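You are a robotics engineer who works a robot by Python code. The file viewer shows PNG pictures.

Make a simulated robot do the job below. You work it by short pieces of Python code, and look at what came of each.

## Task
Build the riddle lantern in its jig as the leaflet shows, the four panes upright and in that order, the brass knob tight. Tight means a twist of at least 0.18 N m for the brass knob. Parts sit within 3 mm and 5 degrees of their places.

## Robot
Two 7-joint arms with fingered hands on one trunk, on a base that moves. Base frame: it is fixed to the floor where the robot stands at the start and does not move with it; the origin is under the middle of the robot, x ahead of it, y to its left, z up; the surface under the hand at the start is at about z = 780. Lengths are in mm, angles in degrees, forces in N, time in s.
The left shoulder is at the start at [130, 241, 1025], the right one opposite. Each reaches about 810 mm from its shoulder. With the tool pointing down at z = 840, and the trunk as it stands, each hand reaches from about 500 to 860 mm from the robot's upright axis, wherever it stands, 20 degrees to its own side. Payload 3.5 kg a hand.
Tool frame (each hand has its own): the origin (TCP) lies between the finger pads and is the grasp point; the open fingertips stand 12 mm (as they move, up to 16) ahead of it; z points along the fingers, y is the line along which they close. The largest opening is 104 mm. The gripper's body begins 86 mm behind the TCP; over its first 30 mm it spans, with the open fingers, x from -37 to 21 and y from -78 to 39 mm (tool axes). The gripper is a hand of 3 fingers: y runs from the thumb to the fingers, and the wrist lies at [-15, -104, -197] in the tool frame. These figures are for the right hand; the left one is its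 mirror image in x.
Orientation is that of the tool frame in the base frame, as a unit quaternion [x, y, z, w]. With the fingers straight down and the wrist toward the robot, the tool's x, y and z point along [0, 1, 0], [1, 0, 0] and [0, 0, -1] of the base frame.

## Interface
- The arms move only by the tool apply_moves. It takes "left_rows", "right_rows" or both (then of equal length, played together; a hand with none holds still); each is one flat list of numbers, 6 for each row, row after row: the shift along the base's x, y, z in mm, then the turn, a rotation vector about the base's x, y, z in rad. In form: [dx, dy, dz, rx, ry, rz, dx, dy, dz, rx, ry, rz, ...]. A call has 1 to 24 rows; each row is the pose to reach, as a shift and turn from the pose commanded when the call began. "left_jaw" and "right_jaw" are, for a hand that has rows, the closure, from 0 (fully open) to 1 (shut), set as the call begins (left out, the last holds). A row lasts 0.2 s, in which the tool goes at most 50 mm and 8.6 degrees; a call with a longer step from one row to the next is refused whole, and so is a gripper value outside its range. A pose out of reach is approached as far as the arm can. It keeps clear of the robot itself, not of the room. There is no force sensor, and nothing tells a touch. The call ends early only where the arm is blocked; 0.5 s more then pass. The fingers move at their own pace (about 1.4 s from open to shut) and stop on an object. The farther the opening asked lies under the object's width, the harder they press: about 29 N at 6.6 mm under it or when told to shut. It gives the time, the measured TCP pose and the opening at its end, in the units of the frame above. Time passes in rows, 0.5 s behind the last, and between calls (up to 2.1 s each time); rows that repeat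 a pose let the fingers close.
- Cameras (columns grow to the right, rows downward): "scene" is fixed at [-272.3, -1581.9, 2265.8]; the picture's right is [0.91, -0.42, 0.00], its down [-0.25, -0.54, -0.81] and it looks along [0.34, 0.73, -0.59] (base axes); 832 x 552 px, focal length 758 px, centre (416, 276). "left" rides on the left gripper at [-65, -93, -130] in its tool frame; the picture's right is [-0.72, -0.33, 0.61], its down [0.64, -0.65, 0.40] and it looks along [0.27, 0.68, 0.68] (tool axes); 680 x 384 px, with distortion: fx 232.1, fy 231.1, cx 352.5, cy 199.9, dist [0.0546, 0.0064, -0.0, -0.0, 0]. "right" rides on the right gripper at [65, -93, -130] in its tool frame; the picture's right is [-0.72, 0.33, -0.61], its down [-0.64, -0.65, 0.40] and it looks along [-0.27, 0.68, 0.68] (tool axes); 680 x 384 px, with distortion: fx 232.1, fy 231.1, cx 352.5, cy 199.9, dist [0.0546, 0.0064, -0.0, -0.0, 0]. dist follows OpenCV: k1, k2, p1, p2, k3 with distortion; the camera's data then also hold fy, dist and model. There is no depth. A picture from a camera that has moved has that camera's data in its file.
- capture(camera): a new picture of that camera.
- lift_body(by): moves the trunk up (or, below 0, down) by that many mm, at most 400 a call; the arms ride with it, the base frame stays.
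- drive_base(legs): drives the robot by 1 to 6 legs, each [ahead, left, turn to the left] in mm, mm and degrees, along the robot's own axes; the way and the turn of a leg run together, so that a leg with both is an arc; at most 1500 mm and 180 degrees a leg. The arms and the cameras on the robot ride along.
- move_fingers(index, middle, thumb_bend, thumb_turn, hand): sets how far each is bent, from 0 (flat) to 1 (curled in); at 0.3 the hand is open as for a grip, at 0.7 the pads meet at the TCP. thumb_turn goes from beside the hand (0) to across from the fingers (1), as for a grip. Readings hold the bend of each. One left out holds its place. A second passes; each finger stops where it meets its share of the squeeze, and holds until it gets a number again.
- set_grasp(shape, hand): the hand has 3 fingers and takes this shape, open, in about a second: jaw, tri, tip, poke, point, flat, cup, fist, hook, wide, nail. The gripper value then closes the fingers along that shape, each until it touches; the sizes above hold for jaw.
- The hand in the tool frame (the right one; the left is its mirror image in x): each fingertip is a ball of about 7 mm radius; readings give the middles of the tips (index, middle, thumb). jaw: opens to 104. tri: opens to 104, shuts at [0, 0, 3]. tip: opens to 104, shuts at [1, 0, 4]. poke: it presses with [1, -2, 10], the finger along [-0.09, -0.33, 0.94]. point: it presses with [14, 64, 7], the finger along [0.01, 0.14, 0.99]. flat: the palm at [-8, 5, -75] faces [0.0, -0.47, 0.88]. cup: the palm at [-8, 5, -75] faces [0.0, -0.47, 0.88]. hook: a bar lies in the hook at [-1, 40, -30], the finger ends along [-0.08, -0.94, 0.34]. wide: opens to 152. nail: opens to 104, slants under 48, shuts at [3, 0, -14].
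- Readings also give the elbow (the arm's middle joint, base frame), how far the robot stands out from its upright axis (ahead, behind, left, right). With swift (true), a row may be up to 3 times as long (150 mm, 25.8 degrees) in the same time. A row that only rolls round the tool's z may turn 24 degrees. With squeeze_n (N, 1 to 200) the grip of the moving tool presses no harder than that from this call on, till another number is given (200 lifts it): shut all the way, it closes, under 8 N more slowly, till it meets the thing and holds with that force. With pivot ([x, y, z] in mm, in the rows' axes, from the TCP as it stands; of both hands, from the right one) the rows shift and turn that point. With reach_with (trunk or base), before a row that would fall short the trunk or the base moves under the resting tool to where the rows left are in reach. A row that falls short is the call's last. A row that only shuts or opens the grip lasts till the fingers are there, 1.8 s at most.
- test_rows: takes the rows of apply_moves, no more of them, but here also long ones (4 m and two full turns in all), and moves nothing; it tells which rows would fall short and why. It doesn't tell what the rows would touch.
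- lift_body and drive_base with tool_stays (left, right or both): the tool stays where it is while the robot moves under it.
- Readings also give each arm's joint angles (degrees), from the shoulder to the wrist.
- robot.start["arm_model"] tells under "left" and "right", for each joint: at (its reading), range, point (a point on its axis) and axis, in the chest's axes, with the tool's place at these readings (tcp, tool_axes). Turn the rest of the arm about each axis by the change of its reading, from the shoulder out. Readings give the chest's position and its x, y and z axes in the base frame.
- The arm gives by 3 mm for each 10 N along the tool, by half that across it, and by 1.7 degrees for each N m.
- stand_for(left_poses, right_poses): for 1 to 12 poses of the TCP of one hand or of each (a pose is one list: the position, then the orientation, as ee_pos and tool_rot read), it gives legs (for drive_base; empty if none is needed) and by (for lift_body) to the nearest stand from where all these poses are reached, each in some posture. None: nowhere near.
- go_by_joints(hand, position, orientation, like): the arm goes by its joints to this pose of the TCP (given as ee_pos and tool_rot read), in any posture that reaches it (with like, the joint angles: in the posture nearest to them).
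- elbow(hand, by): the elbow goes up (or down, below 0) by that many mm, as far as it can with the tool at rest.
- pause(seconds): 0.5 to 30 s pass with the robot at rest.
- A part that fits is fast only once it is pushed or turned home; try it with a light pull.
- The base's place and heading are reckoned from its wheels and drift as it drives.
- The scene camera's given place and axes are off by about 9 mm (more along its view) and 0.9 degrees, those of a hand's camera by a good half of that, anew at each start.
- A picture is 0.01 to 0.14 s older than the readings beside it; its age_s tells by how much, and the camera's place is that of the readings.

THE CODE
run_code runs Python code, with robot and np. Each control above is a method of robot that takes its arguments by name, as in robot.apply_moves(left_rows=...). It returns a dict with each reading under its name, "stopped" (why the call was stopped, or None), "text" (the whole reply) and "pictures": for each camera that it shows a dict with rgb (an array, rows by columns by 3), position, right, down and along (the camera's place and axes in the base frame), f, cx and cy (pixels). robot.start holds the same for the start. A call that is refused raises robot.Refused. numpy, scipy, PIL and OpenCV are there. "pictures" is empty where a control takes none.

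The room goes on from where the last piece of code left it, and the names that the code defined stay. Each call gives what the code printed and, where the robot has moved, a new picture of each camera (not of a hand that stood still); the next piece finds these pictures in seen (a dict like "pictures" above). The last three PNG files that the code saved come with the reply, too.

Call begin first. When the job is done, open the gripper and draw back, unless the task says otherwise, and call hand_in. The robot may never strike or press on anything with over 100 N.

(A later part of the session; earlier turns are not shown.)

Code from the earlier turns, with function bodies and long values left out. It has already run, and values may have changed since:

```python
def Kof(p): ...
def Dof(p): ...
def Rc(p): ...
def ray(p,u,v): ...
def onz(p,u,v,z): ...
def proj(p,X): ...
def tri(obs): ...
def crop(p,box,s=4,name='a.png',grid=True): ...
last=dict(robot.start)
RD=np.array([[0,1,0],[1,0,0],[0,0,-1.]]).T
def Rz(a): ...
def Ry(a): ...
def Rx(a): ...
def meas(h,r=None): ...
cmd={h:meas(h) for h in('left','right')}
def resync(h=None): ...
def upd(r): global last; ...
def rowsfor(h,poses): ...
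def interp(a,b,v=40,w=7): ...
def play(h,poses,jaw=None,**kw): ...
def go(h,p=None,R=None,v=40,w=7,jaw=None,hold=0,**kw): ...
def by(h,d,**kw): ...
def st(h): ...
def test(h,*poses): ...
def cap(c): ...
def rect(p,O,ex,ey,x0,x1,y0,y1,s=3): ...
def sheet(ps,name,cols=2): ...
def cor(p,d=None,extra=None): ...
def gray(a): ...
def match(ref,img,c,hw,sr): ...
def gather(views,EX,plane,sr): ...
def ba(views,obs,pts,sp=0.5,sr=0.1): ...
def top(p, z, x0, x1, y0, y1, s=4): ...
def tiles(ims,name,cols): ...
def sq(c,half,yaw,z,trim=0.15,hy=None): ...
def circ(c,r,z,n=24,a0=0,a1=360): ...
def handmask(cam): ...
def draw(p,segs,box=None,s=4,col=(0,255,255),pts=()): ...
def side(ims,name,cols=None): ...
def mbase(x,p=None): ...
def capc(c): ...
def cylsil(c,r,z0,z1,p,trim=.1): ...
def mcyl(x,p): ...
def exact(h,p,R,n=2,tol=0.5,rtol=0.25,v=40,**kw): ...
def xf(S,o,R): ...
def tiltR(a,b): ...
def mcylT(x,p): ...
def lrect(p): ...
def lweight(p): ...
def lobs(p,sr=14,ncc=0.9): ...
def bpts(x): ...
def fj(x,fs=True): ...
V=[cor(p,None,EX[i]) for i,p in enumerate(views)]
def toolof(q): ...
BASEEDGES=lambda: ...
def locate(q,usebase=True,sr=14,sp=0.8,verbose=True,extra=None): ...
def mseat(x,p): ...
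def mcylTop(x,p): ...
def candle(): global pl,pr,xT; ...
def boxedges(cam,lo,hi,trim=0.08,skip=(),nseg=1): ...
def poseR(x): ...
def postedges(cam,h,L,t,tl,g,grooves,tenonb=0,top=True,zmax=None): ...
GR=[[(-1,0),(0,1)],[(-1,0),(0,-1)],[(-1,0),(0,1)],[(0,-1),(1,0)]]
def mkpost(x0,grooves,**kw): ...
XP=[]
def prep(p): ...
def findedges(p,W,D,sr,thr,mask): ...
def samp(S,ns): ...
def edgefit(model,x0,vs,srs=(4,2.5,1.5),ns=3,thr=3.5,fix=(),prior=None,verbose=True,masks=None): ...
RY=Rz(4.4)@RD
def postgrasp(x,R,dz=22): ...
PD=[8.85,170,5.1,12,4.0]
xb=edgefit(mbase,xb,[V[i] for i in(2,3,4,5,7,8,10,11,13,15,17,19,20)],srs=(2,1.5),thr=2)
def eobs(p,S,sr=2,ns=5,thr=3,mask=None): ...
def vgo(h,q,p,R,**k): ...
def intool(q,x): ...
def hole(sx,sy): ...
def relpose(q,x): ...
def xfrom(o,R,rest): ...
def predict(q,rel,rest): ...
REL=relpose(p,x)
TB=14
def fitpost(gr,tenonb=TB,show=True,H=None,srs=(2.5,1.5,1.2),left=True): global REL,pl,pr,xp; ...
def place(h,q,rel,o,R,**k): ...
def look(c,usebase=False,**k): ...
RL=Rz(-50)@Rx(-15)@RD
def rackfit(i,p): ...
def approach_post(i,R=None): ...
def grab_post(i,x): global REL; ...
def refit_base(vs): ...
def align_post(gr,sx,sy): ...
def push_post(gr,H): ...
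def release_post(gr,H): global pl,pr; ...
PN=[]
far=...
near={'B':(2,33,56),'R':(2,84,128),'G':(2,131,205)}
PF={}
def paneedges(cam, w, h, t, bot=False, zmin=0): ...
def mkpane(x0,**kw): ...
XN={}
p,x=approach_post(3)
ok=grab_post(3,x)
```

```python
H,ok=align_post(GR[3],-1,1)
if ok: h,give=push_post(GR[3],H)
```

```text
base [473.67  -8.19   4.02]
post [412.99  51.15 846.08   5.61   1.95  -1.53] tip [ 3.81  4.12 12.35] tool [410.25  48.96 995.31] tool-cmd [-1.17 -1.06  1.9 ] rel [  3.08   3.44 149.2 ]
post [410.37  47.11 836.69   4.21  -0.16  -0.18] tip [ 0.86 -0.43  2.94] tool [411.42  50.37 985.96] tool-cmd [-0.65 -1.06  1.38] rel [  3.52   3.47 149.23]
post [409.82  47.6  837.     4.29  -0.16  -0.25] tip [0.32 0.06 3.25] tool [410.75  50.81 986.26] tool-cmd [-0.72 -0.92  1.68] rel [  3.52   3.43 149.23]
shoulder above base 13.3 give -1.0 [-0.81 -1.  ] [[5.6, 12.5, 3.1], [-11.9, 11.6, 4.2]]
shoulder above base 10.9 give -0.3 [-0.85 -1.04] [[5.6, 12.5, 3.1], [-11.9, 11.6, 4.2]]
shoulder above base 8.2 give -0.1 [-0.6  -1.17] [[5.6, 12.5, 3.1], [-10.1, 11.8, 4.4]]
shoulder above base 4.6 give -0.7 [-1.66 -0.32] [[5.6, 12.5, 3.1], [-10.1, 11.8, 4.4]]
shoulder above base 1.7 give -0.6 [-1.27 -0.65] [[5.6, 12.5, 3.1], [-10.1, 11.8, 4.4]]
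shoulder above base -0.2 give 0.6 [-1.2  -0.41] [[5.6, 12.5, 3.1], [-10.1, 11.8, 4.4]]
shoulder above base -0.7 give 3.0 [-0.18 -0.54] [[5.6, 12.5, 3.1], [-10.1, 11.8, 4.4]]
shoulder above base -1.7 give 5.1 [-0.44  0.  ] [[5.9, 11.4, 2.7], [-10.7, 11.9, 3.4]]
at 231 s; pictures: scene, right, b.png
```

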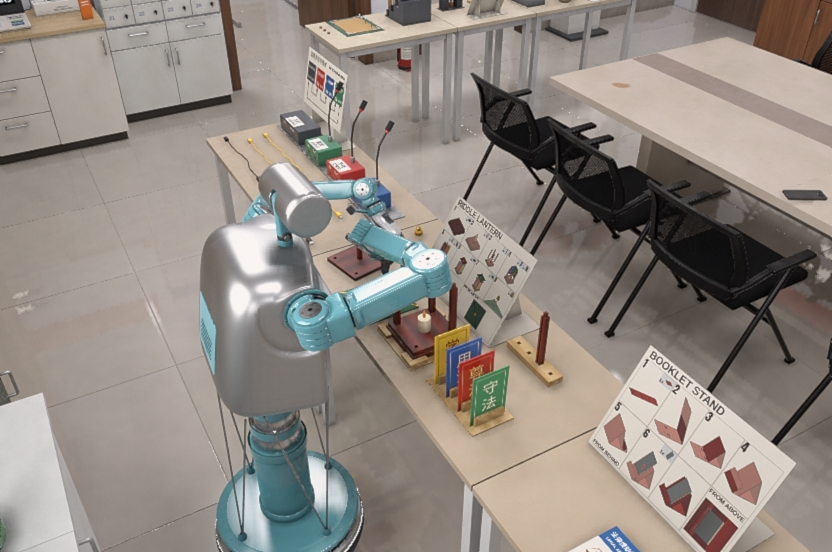

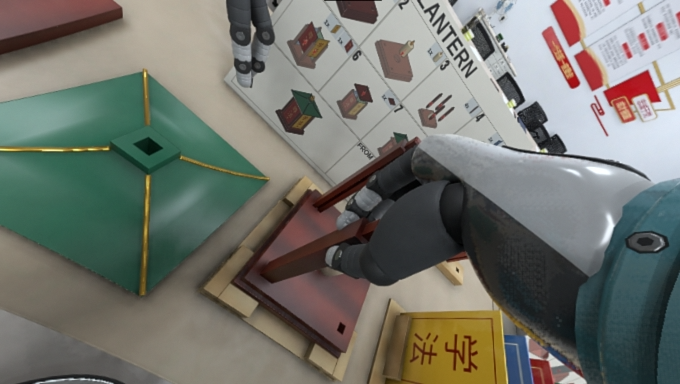

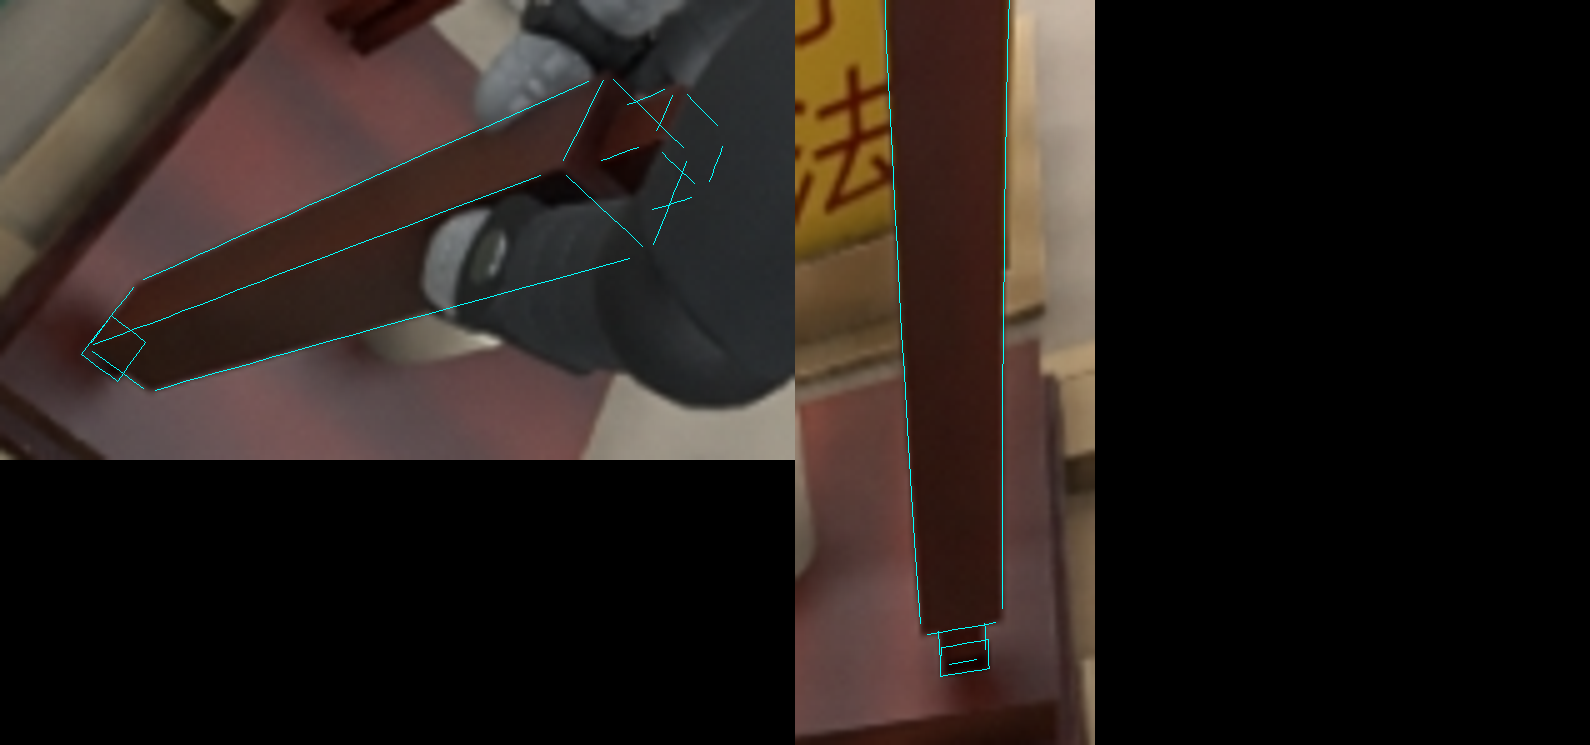

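```python
release_post(GR[3],H)
go('right',(450,-100,1070),v=30)
test('left',((410,250,920),RL))
go('left',(410,250,920),RL,v=25)
go('right',(620,-250,1070),RY,v=30)
p,x=approach_post(2)
```

```text
base [473.69  -8.34   3.89]
fit [409.21  47.95 822.54   2.63   0.08  -0.02   8.85 170.     5.1   12.     4.  ] n [19, 54] med 0.09 sd [0.28 0.26 0.68 1.5  0.1  0.11]
every row is in reach
left fingertips at the last pose, as now bent (base frame): [[442.0, 202.0, 920.0], [455.0, 211.0, 914.0], [371.0, 296.0, 919.0]]
right loc n 9 E [ 0.24 -2.08  0.63] [ 0.05 -0.01 -0.02] tool [ 714.54 -265.39 1016.08] cmd [ 715.89 -264.03 1013.  ]
post [ 713.4  -265.98] was [ 713.7 -265.5] intool [-0.49 -1.18  0.  ]
intool [ 0.07 -2.96 -0.01] z 963.2054495305051
intool [-1.72 -2.48  0.  ] z 952.5088323919529
at 247 s; pictures: scene, right, left, a.png, b.png
```

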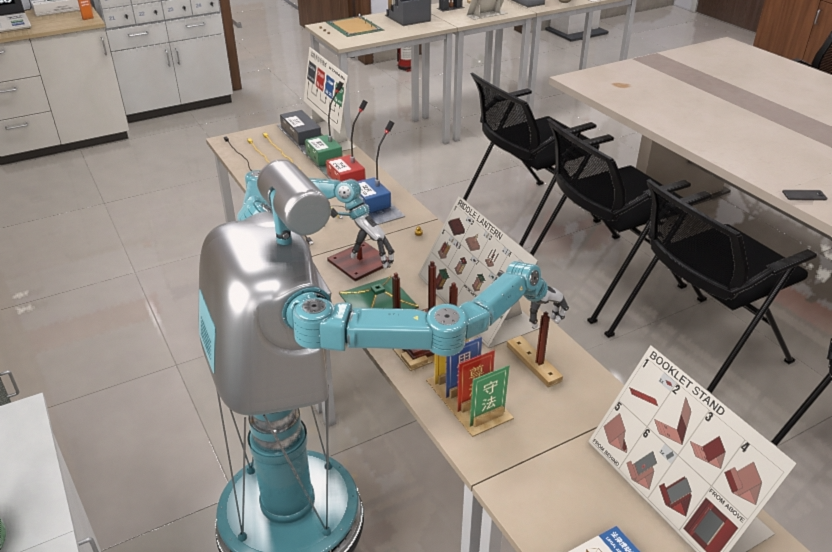

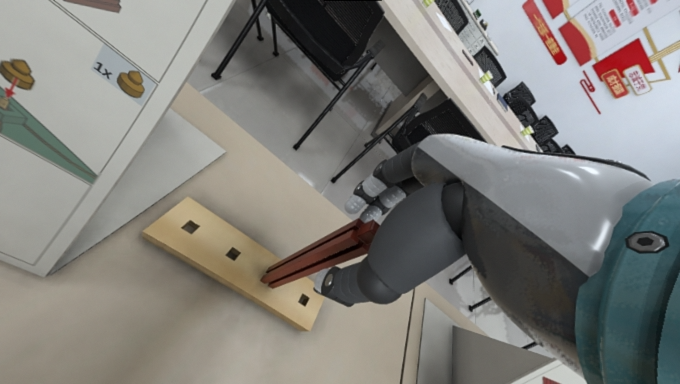

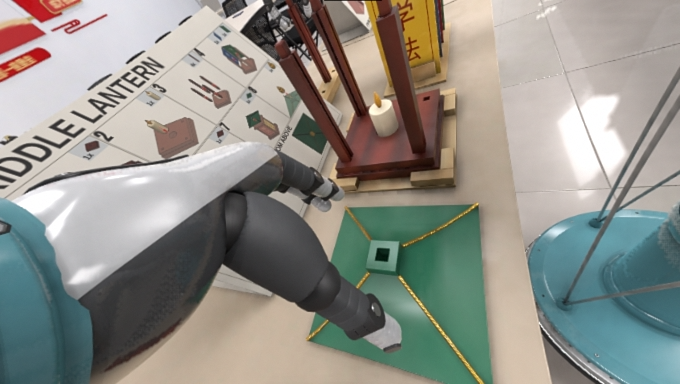

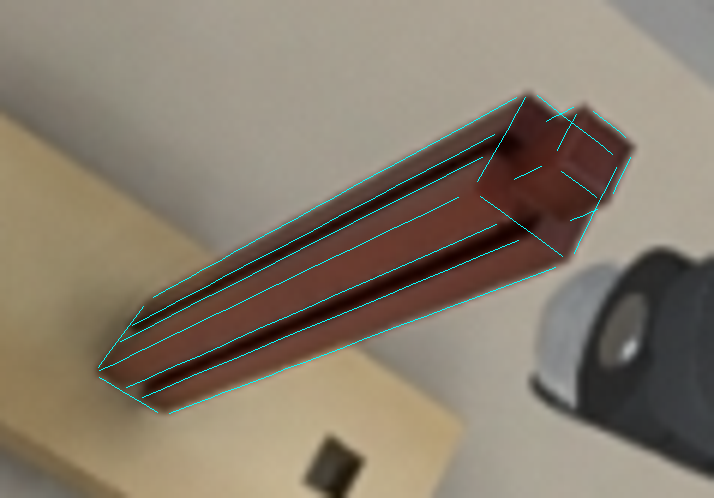

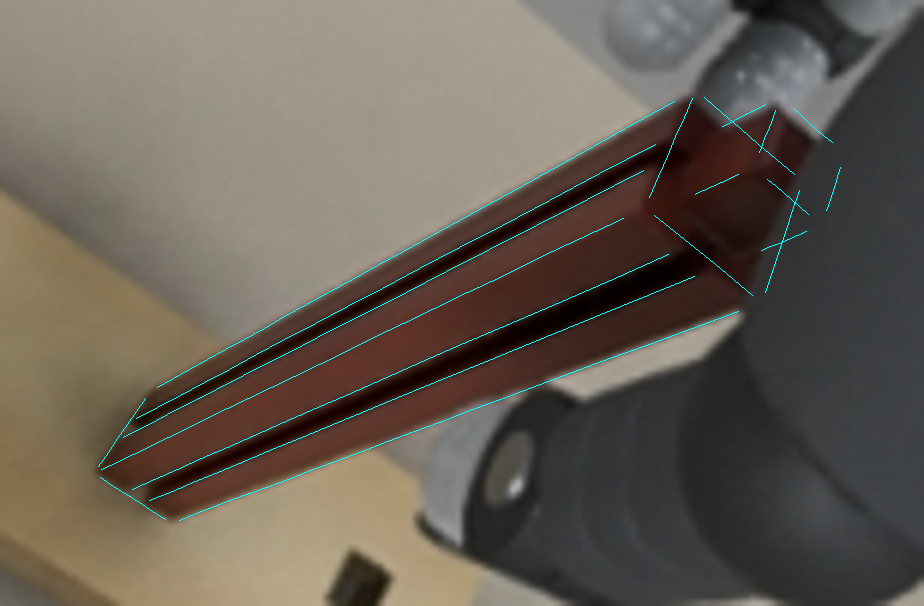

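```python
ok=grab_post(2,x);print(ok)
RM=Rz(-85.6)@RD
if ok:
    H=hole(-1,-1)
    for w_ in[(630,-240,1030),(610,-135,1040),(440,-125,1040)]:
        r=go('right',w_,v=22)
        if r.get('stopped'): break
    st('right')
    path=interp(cmd['right'],(np.array([430,-115,1030.]),RM),20,8)+[(np.r_[H[:2],1010],RM),(np.r_[H[:2],965],RM)]
    test('right',*path)
```

```text
[[5.5, 11.4, 2.6], [-11.9, 11.4, 4.1], [-0.2, -12.8, 3.0]] 10.9
[[5.5, 11.4, 2.6], [-11.2, 10.3, 3.4], [0.0, -13.0, 1.4]]
fit [ 711.32 -265.4   849.32    4.17    0.74    0.23    8.85  170.      5.1    12.      4.  ] n [58] med 0.05 sd [0.18 0.14 0.55 0.17 0.3 ]
[-2.32 -3.47  0.02]
True
right pos [ 438.3 -125.5 1040.3] err [-1.7 -0.5  0.3] roterr [-0.2  -0.03  0.02] gap 11.6 j [113.6, 43.0, -81.8, 133.2, 71.8, -92.9, 84.7] t 256.9
every row is in reach
right fingertips at the last pose, as now bent (base frame): [[424.0, -84.0, 963.0], [407.0, -85.0, 963.0], [416.0, -60.0, 964.0]]
at 257 s; pictures: scene, right, a.png
```

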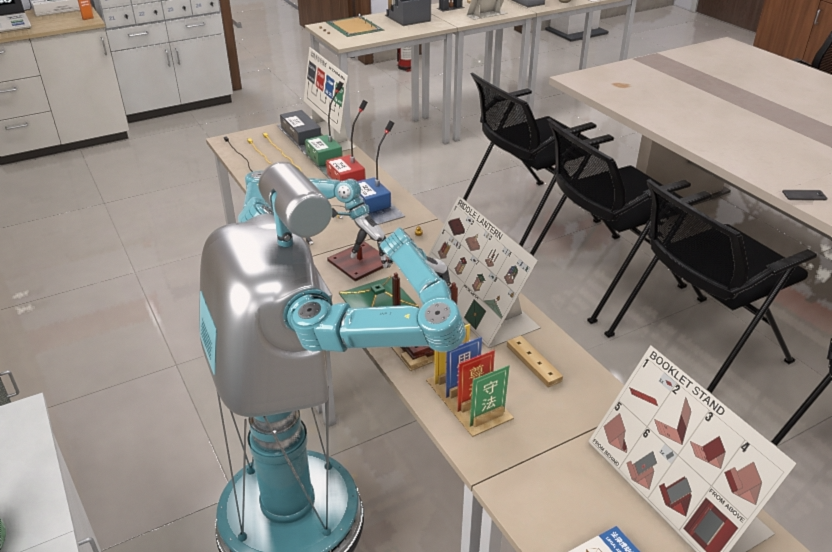

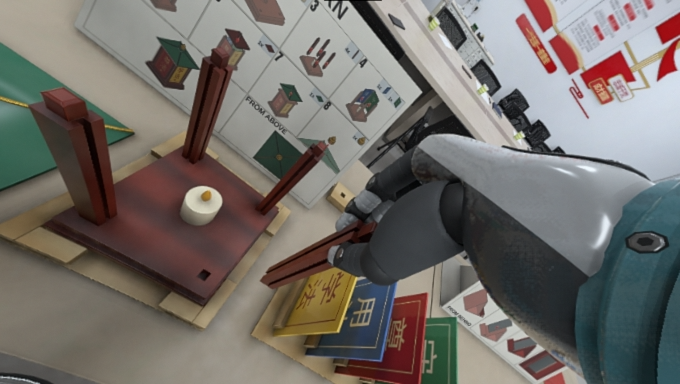

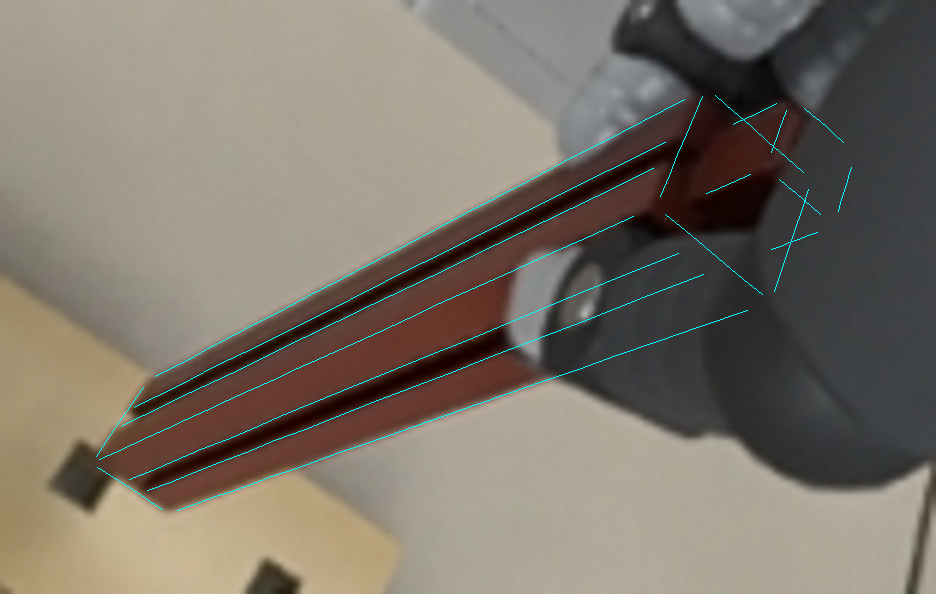

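```python
USEB={'left':False,'right':False}
def look(c,usebase=None,**k): return locate(capc(c),usebase=USEB[c] if usebase is None else usebase,**k)
pr=look('right');pl=look('left');refit_base([pl,pr]);H=hole(-1,-1)
r=go('right',(430,-115,1030),RM,v=20,w=6);st('right');print(last['right_elbow'])
if not r.get('stopped'):
    go('right',(H[0],H[1],1025),v=15);go('right',(H[0],H[1],1003),v=10,hold=1)
    USEB['right']=True
    BASEEDGES=lambda: sum([sq(hole(-1,-1),xb[5]/2,xb[3],xb[2])],[])+[(a+(b-a)*i/4,a+(b-a)*(i+1)/4) for a,b in sq(xb,xb[7],xb[3],xb[2],.03) for i in range(4)]
    fitpost(GR[2],H=H,srs=(4,2.5,1.2));q=look('right');print(last['right_fingertips'])
    draw(q,BASEEDGES(),s=3).save('a.png')
```

```text
right loc n 51 E [-1.27 -1.21  0.44] [ 0.07 -0.17 -0.03] tool [ 437.41 -126.16 1040.61] cmd [ 440. -125. 1040.]
left loc n 52 E [-0.71  0.7   0.6 ] [ 0.07  0.04 -0.06] tool [408.87 250.01 923.41] cmd [410. 250. 920.]
base [473.46  -8.11   3.91]
right pos [ 429.  -116.9 1032.3] err [-1.  -1.9  2.3] roterr [-0.01  0.34 -0.16] gap 11.0 j [141.2, 8.5, -118.2, 103.5, 117.4, -101.1, 162.8] t 260.5
[322.5, -260.9, 1331.1]
post [411.67 -71.33 853.65 -85.87   0.08   0.46] tip [-6.08  0.8  19.9 ] tool [ 415.58  -74.42 1001.33] tool-cmd [-2.06 -2.3  -1.67] rel [ -2.72  -3.84 147.69]
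right loc n 0 E [-0.43 -1.12 -2.5 ] [-0.08  0.04 -0.18] tool [ 415.6   -74.44 1001.37] cmd [ 417.64  -72.12 1003.  ]
[[6.2, 11.2, 3.5], [-11.2, 10.3, 3.4], [-1.0, -13.6, 2.3]]
at 263 s; pictures: scene, right, b.png, a.png
```

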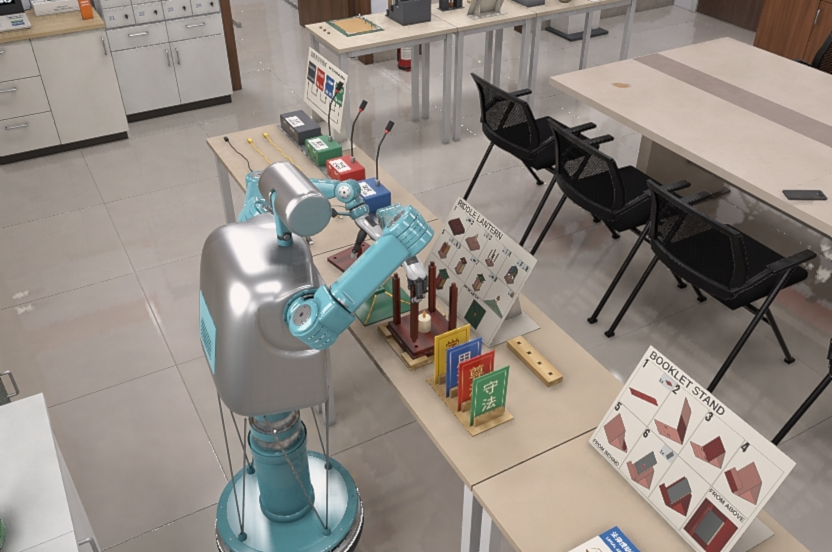

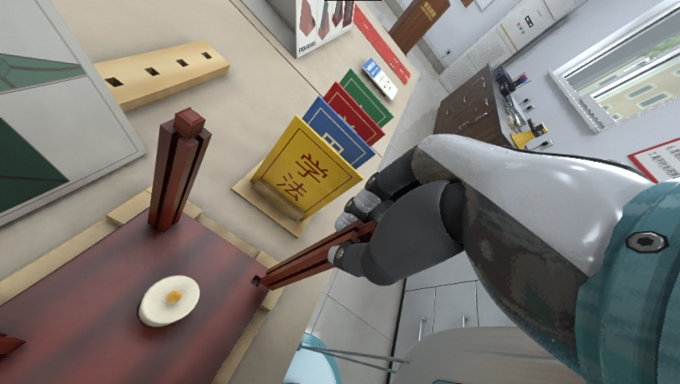

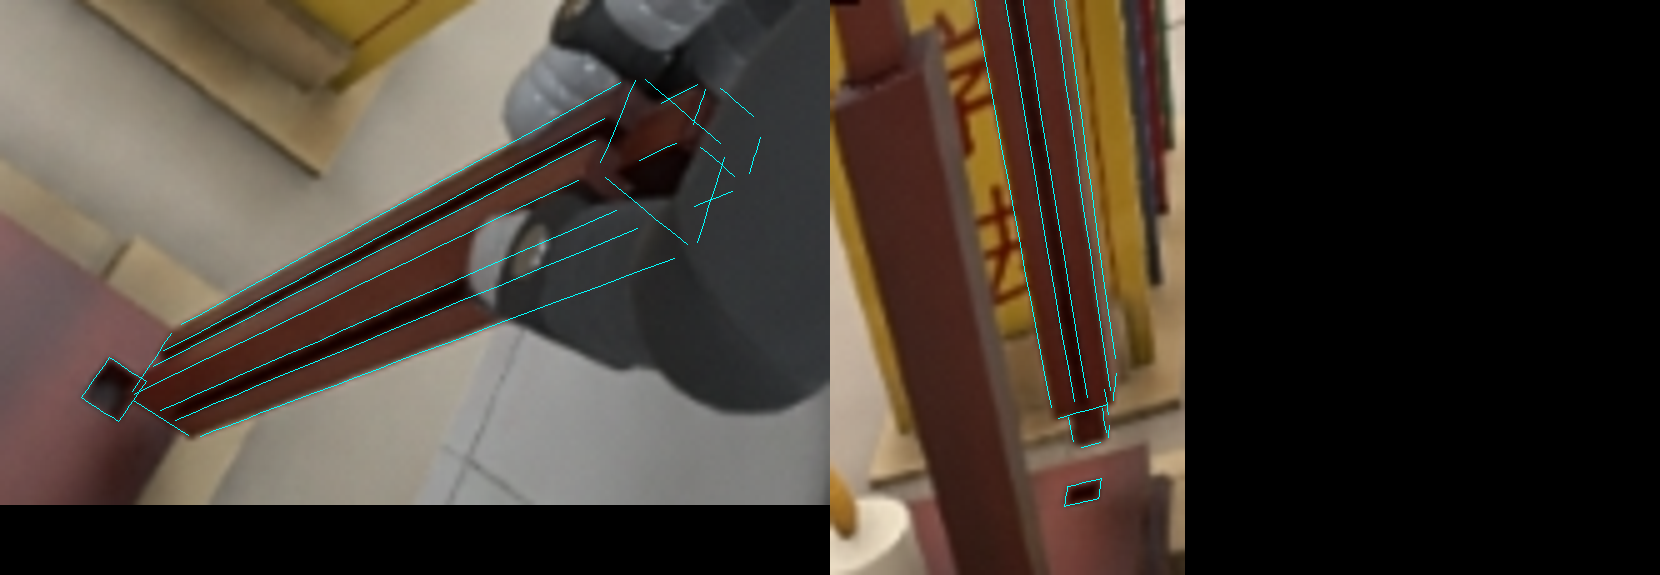

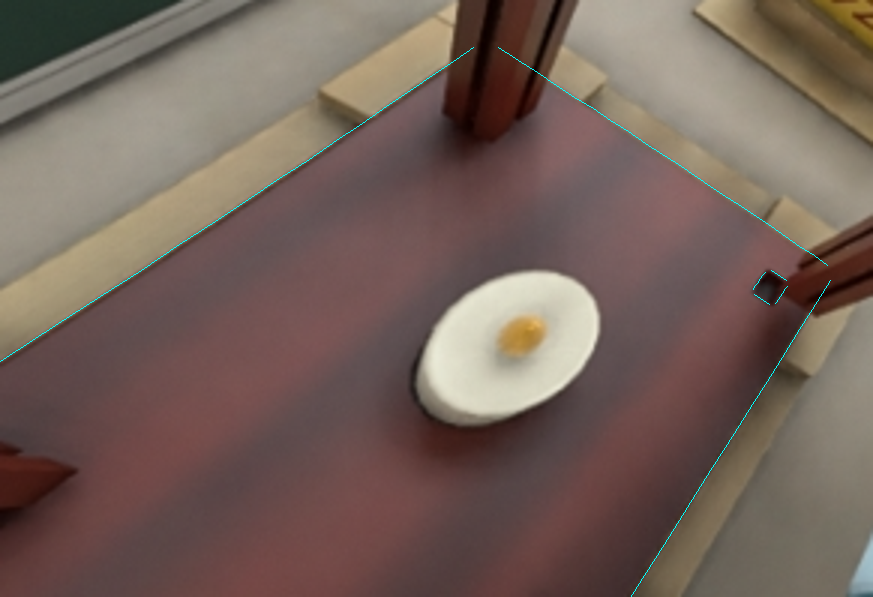

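```python
def align_post2(gr,H,yaw):
    place('right',pr,REL,H+[0,0,TB+12],Rz(yaw),v=5,w=1,hold=1);fitpost(gr,H=H)
    place('right',pr,REL,H+[0,0,TB+3.5],Rz(yaw),v=3,w=1,hold=1);fitpost(gr,H=H)
    for k in range(4):
        tip=xp[:3]-poseR(xp)@[0,0,TB]-H
        if np.abs(tip[:2]).max()<.5: return True
        by('right',np.r_[-tip[:2]*.7,0],hold=1);fitpost(gr,H=H)
    return False
ok=align_post2(GR[2],H,xb[3]-90)
if ok: h,give=push_post(GR[2],H)
```

```text
post [419.4  -71.22 846.8  -86.61   0.49  -0.1 ] tip [ 1.78  1.01 13.05] tool [421.99 -75.03 994.99] tool-cmd [-0.42 -2.33 -0.14] rel [ -2.85  -3.9  148.18]
post [417.25 -73.43 836.25 -87.51  -0.48   0.24] tip [-0.45 -1.43  2.51] tool [420.08 -75.6  984.46] tool-cmd [-0.87 -3.3  -1.14] rel [ -2.94  -3.47 148.18]
code5:12: RuntimeWarning: overflow encountered in cast
  W=W.reshape(-1,3);uv=proj(p,W).astype(np.float32)
post [416.8  -72.07 836.91 -87.34  -0.25   0.23] tip [-0.9  -0.02  3.16] tool [419.79 -74.43 985.38] tool-cmd [-1.48 -3.13 -0.22] rel [ -2.82  -3.58 148.45]
post [417.91 -71.33 836.91 -87.68  -0.5    0.31] tip [0.19 0.66 3.16] tool [420.98 -73.35 985.57] tool-cmd [-0.92 -2.06 -0.03] rel [ -2.86  -3.59 148.64]
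post [419.17 -71.92 838.6  -87.03  -0.31   0.27] tip [1.46 0.12 4.85] tool [422.69 -73.24 987.38] tool-cmd [ 0.92 -1.49  1.78] rel [ -3.42  -2.82 148.76]
post [417.91 -71.44 836.09 -87.63  -0.39   0.33] tip [0.19 0.58 2.35] tool [420.98 -73.85 985.19] tool-cmd [ 0.23 -2.02 -0.41] rel [ -2.86  -3.66 149.08]
at 267 s; pictures: scene, right, b.png
```

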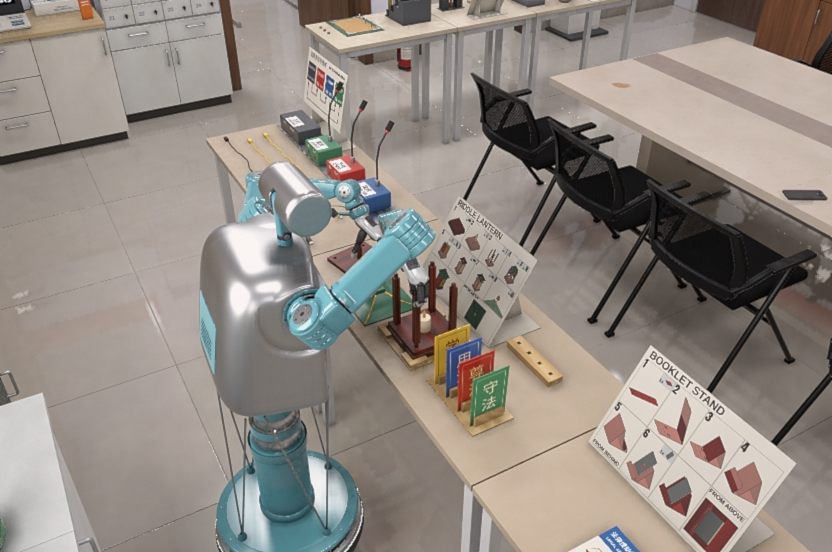

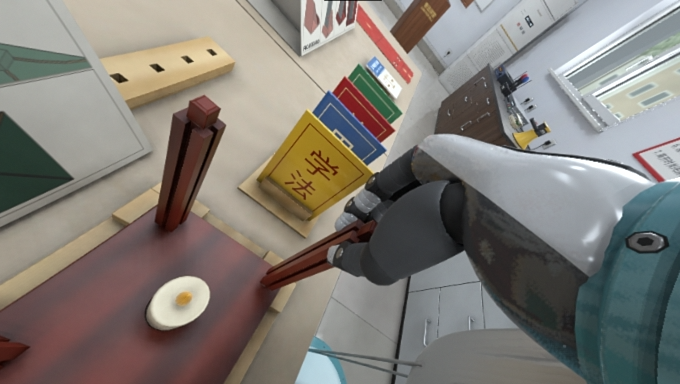

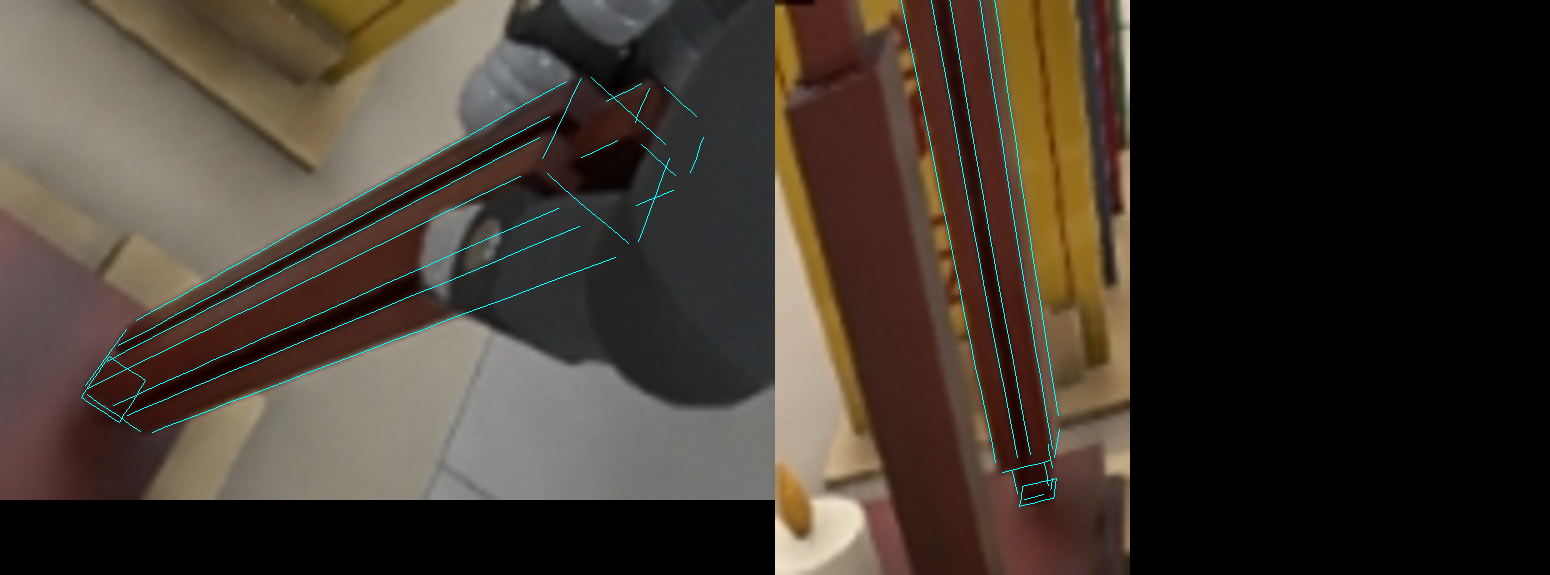

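```python
import warnings;warnings.filterwarnings('ignore')
by('right',(0,-.3,0));h,give=push_post(GR[2],H)
pl=look('left');draw(pl,sq(H,9,xb[3],xb[2],0),s=8).save('a.png')
```

```text
shoulder above base 14.2 give 0.9 [ 0.23 -1.19] [[6.2, 11.2, 3.5], [-11.2, 10.3, 3.4]]
shoulder above base 11.5 give 1.1 [-1.04 -0.69] [[6.2, 11.2, 3.5], [-11.4, 9.8, 2.9]]
shoulder above base 7.6 give 0.2 [-1.32 -1.72] [[6.2, 11.2, 3.5], [-11.4, 9.8, 2.9]]
shoulder above base 4.6 give 0.2 [ 0.02 -2.49] [[6.2, 11.2, 3.5], [-11.4, 9.8, 2.9]]
shoulder above base 3.8 give 2.4 [-0.19 -2.18] [[6.2, 11.2, 3.5], [-11.4, 9.8, 2.9]]
left loc n 54 E [-0.84  0.61  0.31] [ 0.07  0.03 -0.05] tool [408.98 249.9  922.59] cmd [410. 250. 920.]
at 271 s; pictures: scene, right, a.png
```

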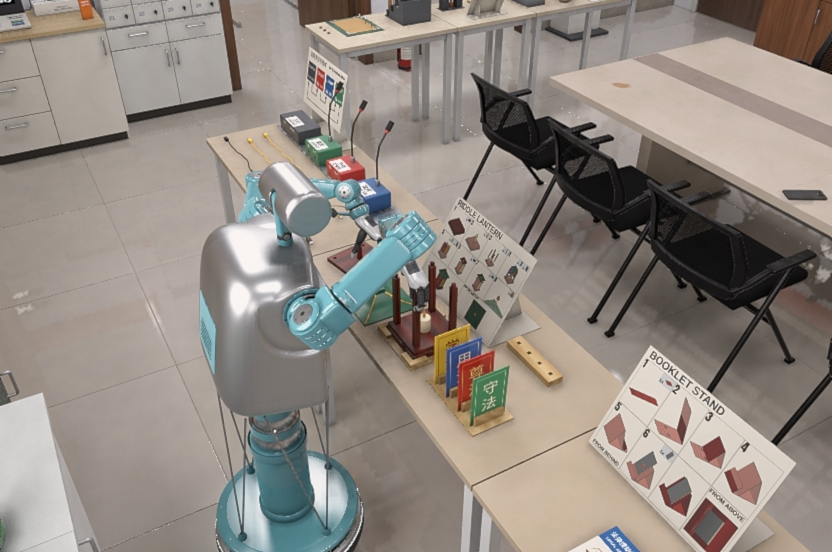

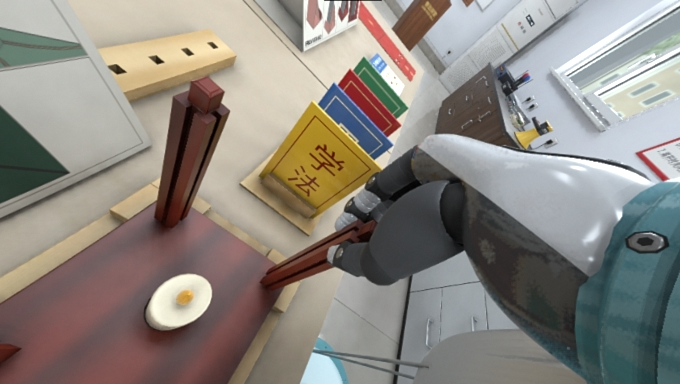

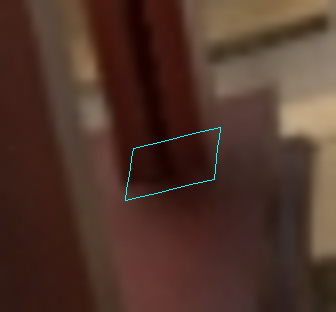

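```python
for k in range(4):
    by('right',(0,0,-2.5),v=1.5);q=look('right',verbose=False);print(q['T'][0],q['T'][0]-cmd['right'][0],meas('right')[0]-cmd['right'][0],last['right_fingertips'][:2])
    if q['T'][0][2]-cmd['right'][0][2]>4.5: break
pl=look('left');draw(pl,sq(H,9,xb[3],xb[2],0),s=8).save('a.png')
```

```text
[419.94 -74.34 969.89] [-0.81 -2.21  1.79] [-1.05 -1.17  2.4 ] [[6.2, 11.2, 3.5], [-11.4, 9.8, 2.9]]
[421.23 -74.34 971.18] [ 0.49 -2.22  5.58] [-1.05 -1.07  5.  ] [[6.2, 11.2, 3.5], [-11.4, 9.8, 2.9]]
left loc n 54 E [-0.79  0.64  0.28] [ 0.07  0.03 -0.05] tool [408.75 249.9  922.69] cmd [410. 250. 920.]
at 272 s; pictures: scene, a.png
```

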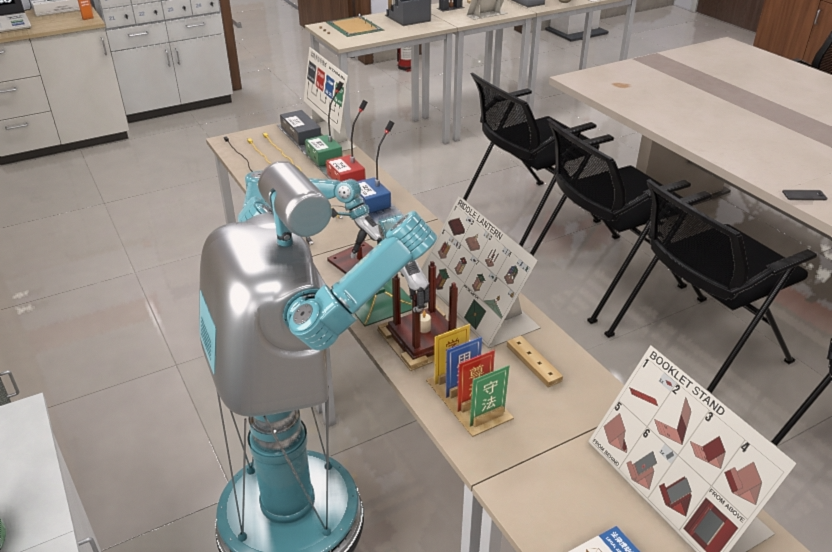

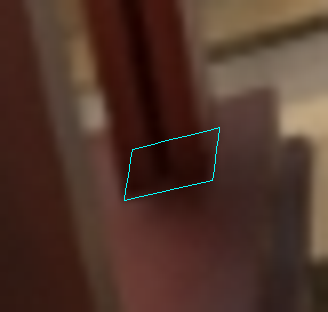

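```python
by('right',(0,0,4),v=2);go('right',jaw=0.5,hold=2)
by('right',(0,0,20),v=7);by('right',(0,0,55),v=20)
USEB['right']=False
go('right',(440,-110,1070),RY,v=25,w=7,hold=1);st('right');print(last['right_elbow'])
W4=[look('right')]
go('right',(450,-200,1050),Rz(30)@Ry(-15)@RD,v=25,hold=1);W4.append(look('right'))
go('left',(440,230,1010),Rz(-30)@Rx(-20)@Ry(-15)@RD,v=25,hold=1);W4.append(look('left'))
refit_base(W4)
CORN={(1,-1):[(-1,0),(0,1)],(1,1):[(-1,0),(0,-1)],(-1,1):[(1,0),(0,-1)],(-1,-1):[(1,0),(0,1)]}
XS={}
for c,gr in CORN.items():
    x0=np.r_[hole(*c),xb[3],0,0,PD];print(c,hole(*c));XS[c]=edgefit(mkpost(x0,gr),x0,W4,fix=(6,7,8,9,10),srs=(3,2,1.2),thr=2)
side([draw(p,sum([mkpost(XS[c],CORN[c])(XS[c],p) for c in CORN],[]),s=3) for p in W4],'b.png',2)
```

```text
right pos [ 439.2 -112.2 1072.5] err [-0.8 -2.2  2.5] roterr [-0.15 -0.33  0.06] gap 52.6 j [142.3, 38.0, -106.1, 129.1, 84.4, -74.9, 87.6] t 279.8
[279.8, -406.4, 1305.2]
right loc n 68 E [ 0.24 -0.97  0.25] [-0.05 -0.07 -0.03] tool [ 438.63 -111.84 1072.93] cmd [ 440. -110. 1070.]
right loc n 75 E [-0.39 -1.69  0.66] [ 0.08 -0.02  0.04] tool [ 448.21 -202.18 1050.62] cmd [ 450. -200. 1050.]
left loc n 54 E [-0.79  0.27 -0.01] [ 0.04  0.09 -0.05] tool [ 439.32  229.84 1011.77] cmd [ 440.  230. 1010.]
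base [473.5   -8.03   4.03]
(1, -1) [537.62 -63.71 819.75]
fit [537.69 -63.94 820.59   3.27  -0.01   0.02   8.85 170.     5.1   12.     4.  ] n [63, 77, 76] med 0.1 sd [0.16 0.14 0.15 0.56 0.06 0.07]
(1, 1) [529.18  56.09 819.75]
fit [529.22  56.35 820.96   2.2    0.08   0.03   8.85 170.     5.1   12.     4.  ] n [88, 68, 71] med 0.07 sd [0.15 0.12 0.12 0.46 0.05 0.07]
(-1, 1) [409.38  47.65 819.75]
fit [409.48  47.32 821.06   3.6   -0.12   0.05   8.85 170.     5.1   12.     4.  ] n [70, 67, 62] med 0.15 sd [0.07 0.15 0.1  0.3  0.06 0.03]
(-1, -1) [417.82 -72.15 819.75]
fit [417.63 -72.17 821.11   3.84   0.15   0.11   8.85 170.     5.1   12.     4.  ] n [46, 52, 78] med 0.13 sd [0.1  0.15 0.12 0.33 0.06 0.04]
at 283 s; pictures: scene, right, left, b.png
```

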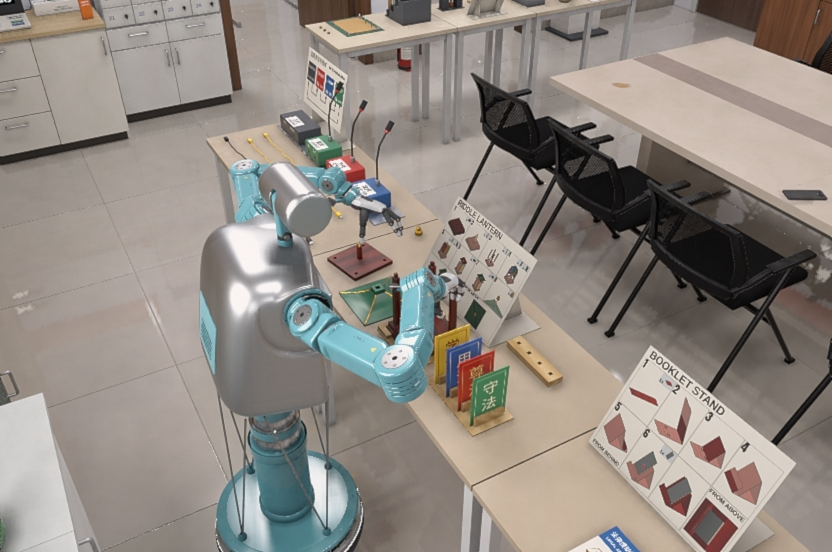

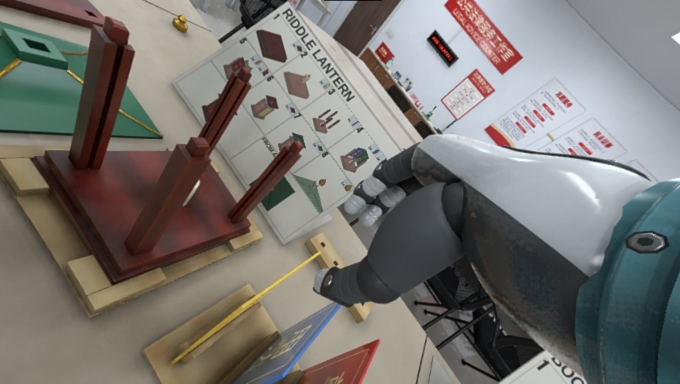

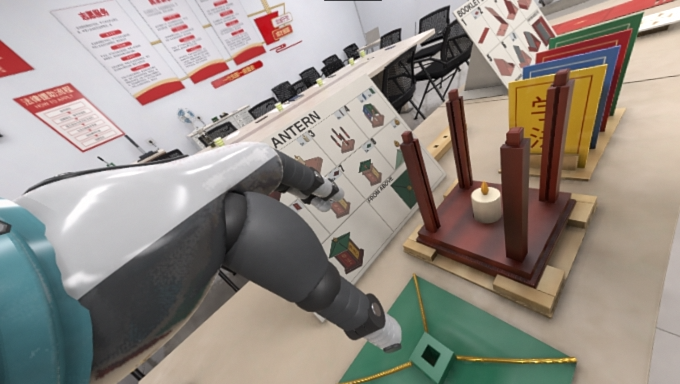

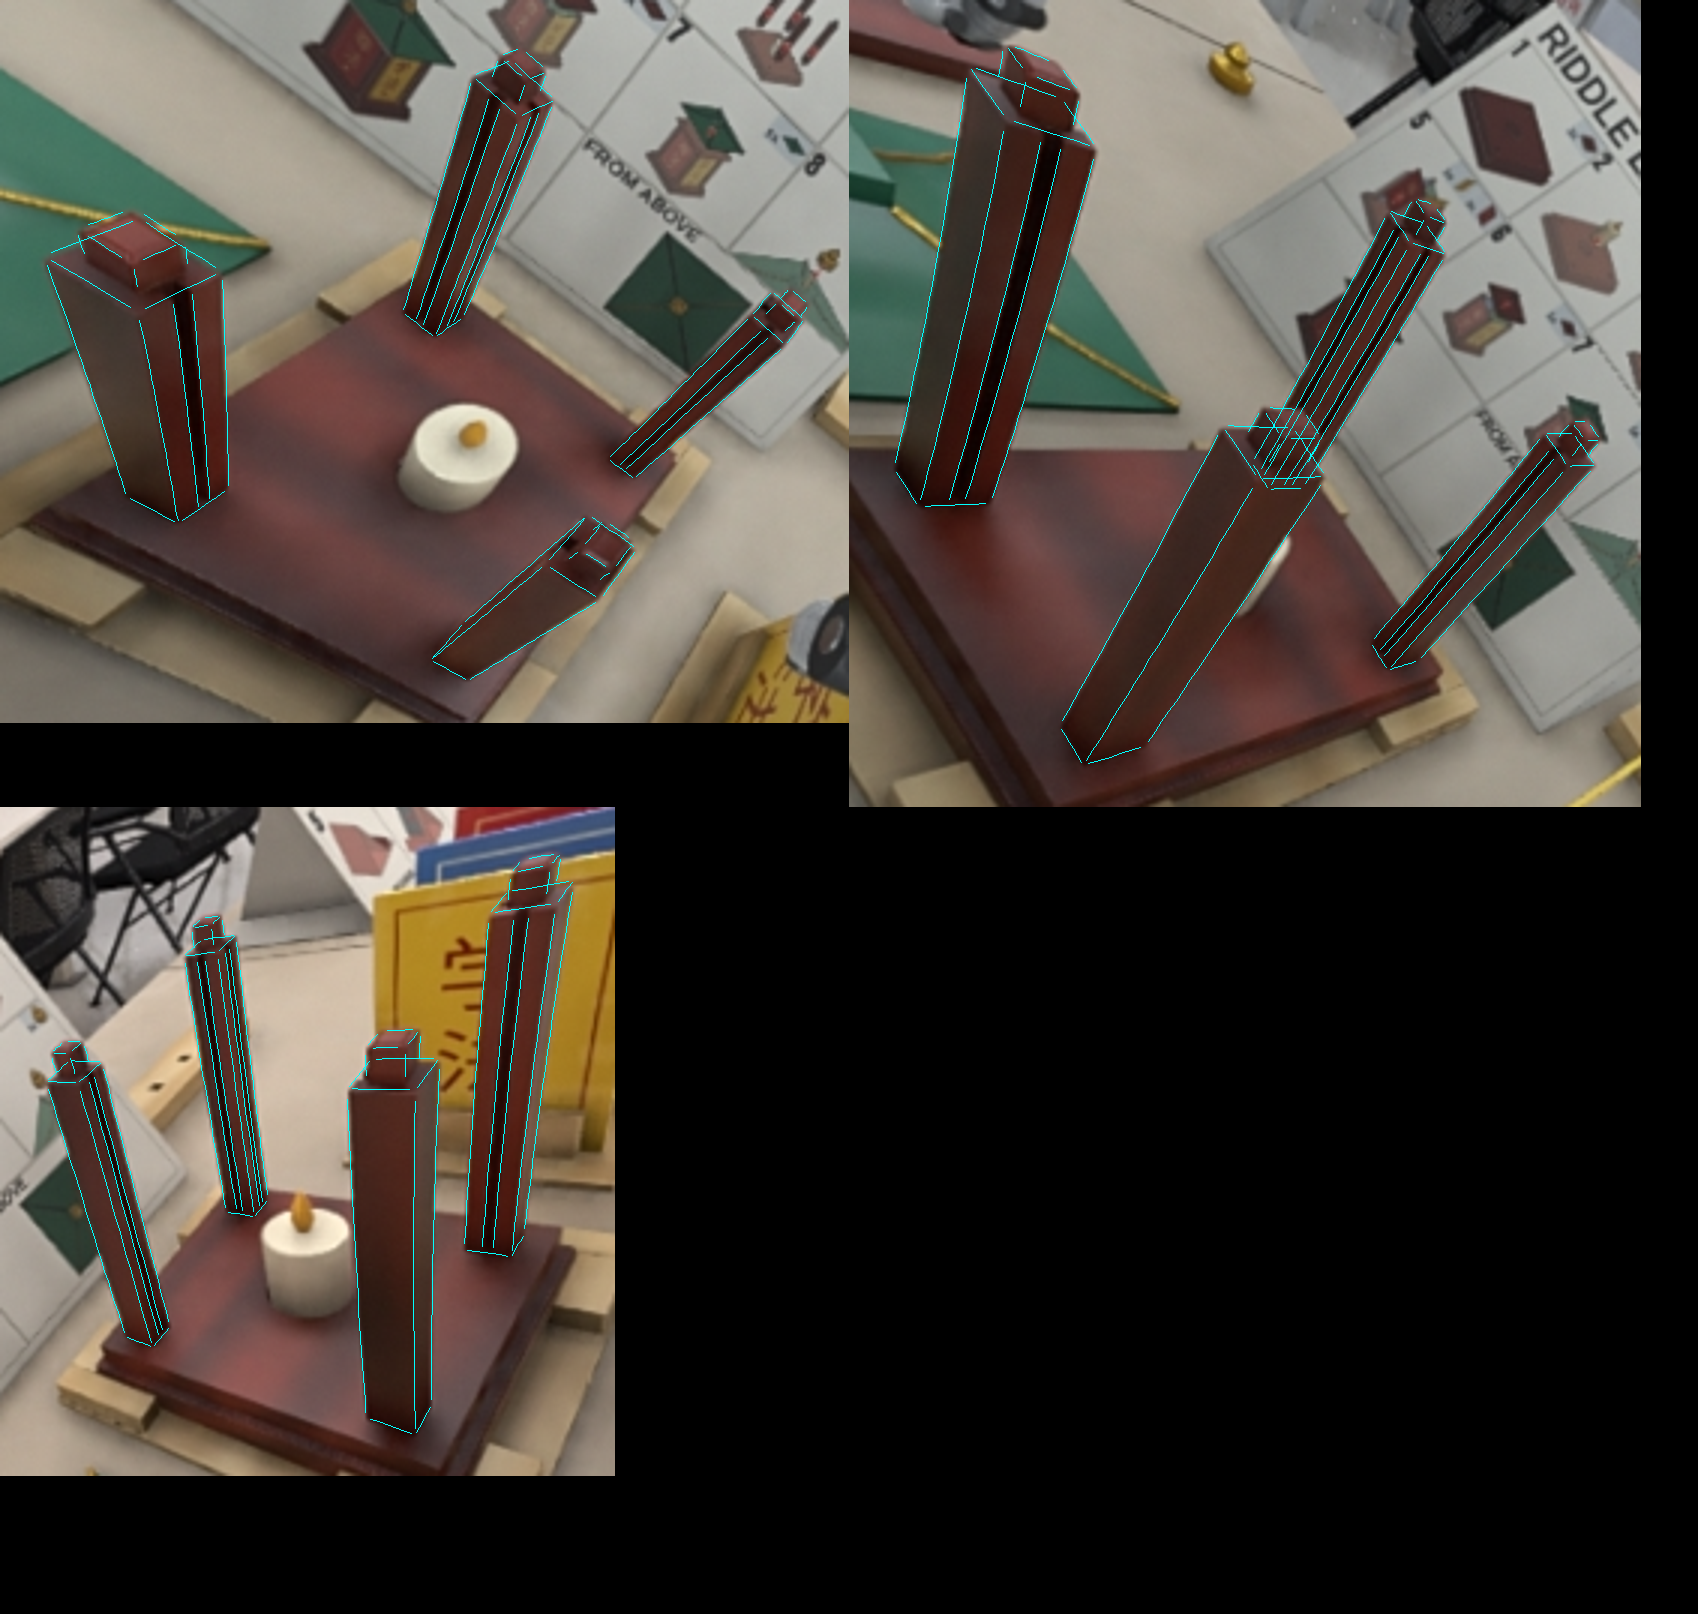

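```python
go('right',(480,-230,1060),Rz(30)@RD,v=25)
r=upd(robot.lift_body(by=80)); resync(); st('left');st('right');print(last['chest position'],last['right_elbow'])
RP=Rz(94.4)@RD
print('blue');test('right',((472,-256,1050),RP),((472,-256,940),RP),((472,-256,1170),RP),((469,52,1170),RP),((469,52,975),RP))
print('green');test('right',((482,-382,1050),RP),((482,-382,940),RP),((482,-382,1170),RP),((520,-200,1170),RY),((533,-4,1170),RY),((533,-4,975),RY))
print('red');test('right',((476,-316,1050),RP),((476,-316,940),RP),((476,-316,1170),RP),((480,-200,1170),RY),((414,-12,1170),RY),((414,-12,975),RY))
print('yellow');test('right',((468,-196,1050),RP),((468,-196,940),RP),((468,-196,1170),RP),((478,-68,1170),RP),((478,-68,975),RP))
```

```text
left pos [ 440.6  229.9 1090.6] err [0. 0. 0.] roterr [0. 0. 0.] gap 103.0 j [44.1, 78.0, -28.7, 126.8, 90.3, -48.5, 22.3] t 285.7
right pos [ 478.1 -230.7 1141.3] err [0. 0. 0.] roterr [0. 0. 0.] gap 52.6 j [94.7, 60.8, -64.0, 115.3, 84.0, -78.9, 24.7] t 285.7
[40.3, -0.8, 1224.2] [229.4, -490.1, 1229.8]
blue
every row is in reach
right fingertips at the last pose, as now bent (base frame): [[461.0, 84.0, 971.0], [478.0, 85.0, 971.0], [473.0, 18.0, 972.0]]
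green
every row is in reach
right fingertips at the last pose, as now bent (base frame): [[566.0, 4.0, 971.0], [568.0, -13.0, 971.0], [500.0, -7.0, 972.0]]
red
every row is in reach
right fingertips at the last pose, as now bent (base frame): [[447.0, -4.0, 971.0], [449.0, -21.0, 971.0], [381.0, -15.0, 972.0]]
yellow
every row is in reach
right fingertips at the last pose, as now bent (base frame): [[470.0, -36.0, 971.0], [487.0, -35.0, 971.0], [482.0, -102.0, 972.0]]
at 286 s; pictures: scene, right, left
```

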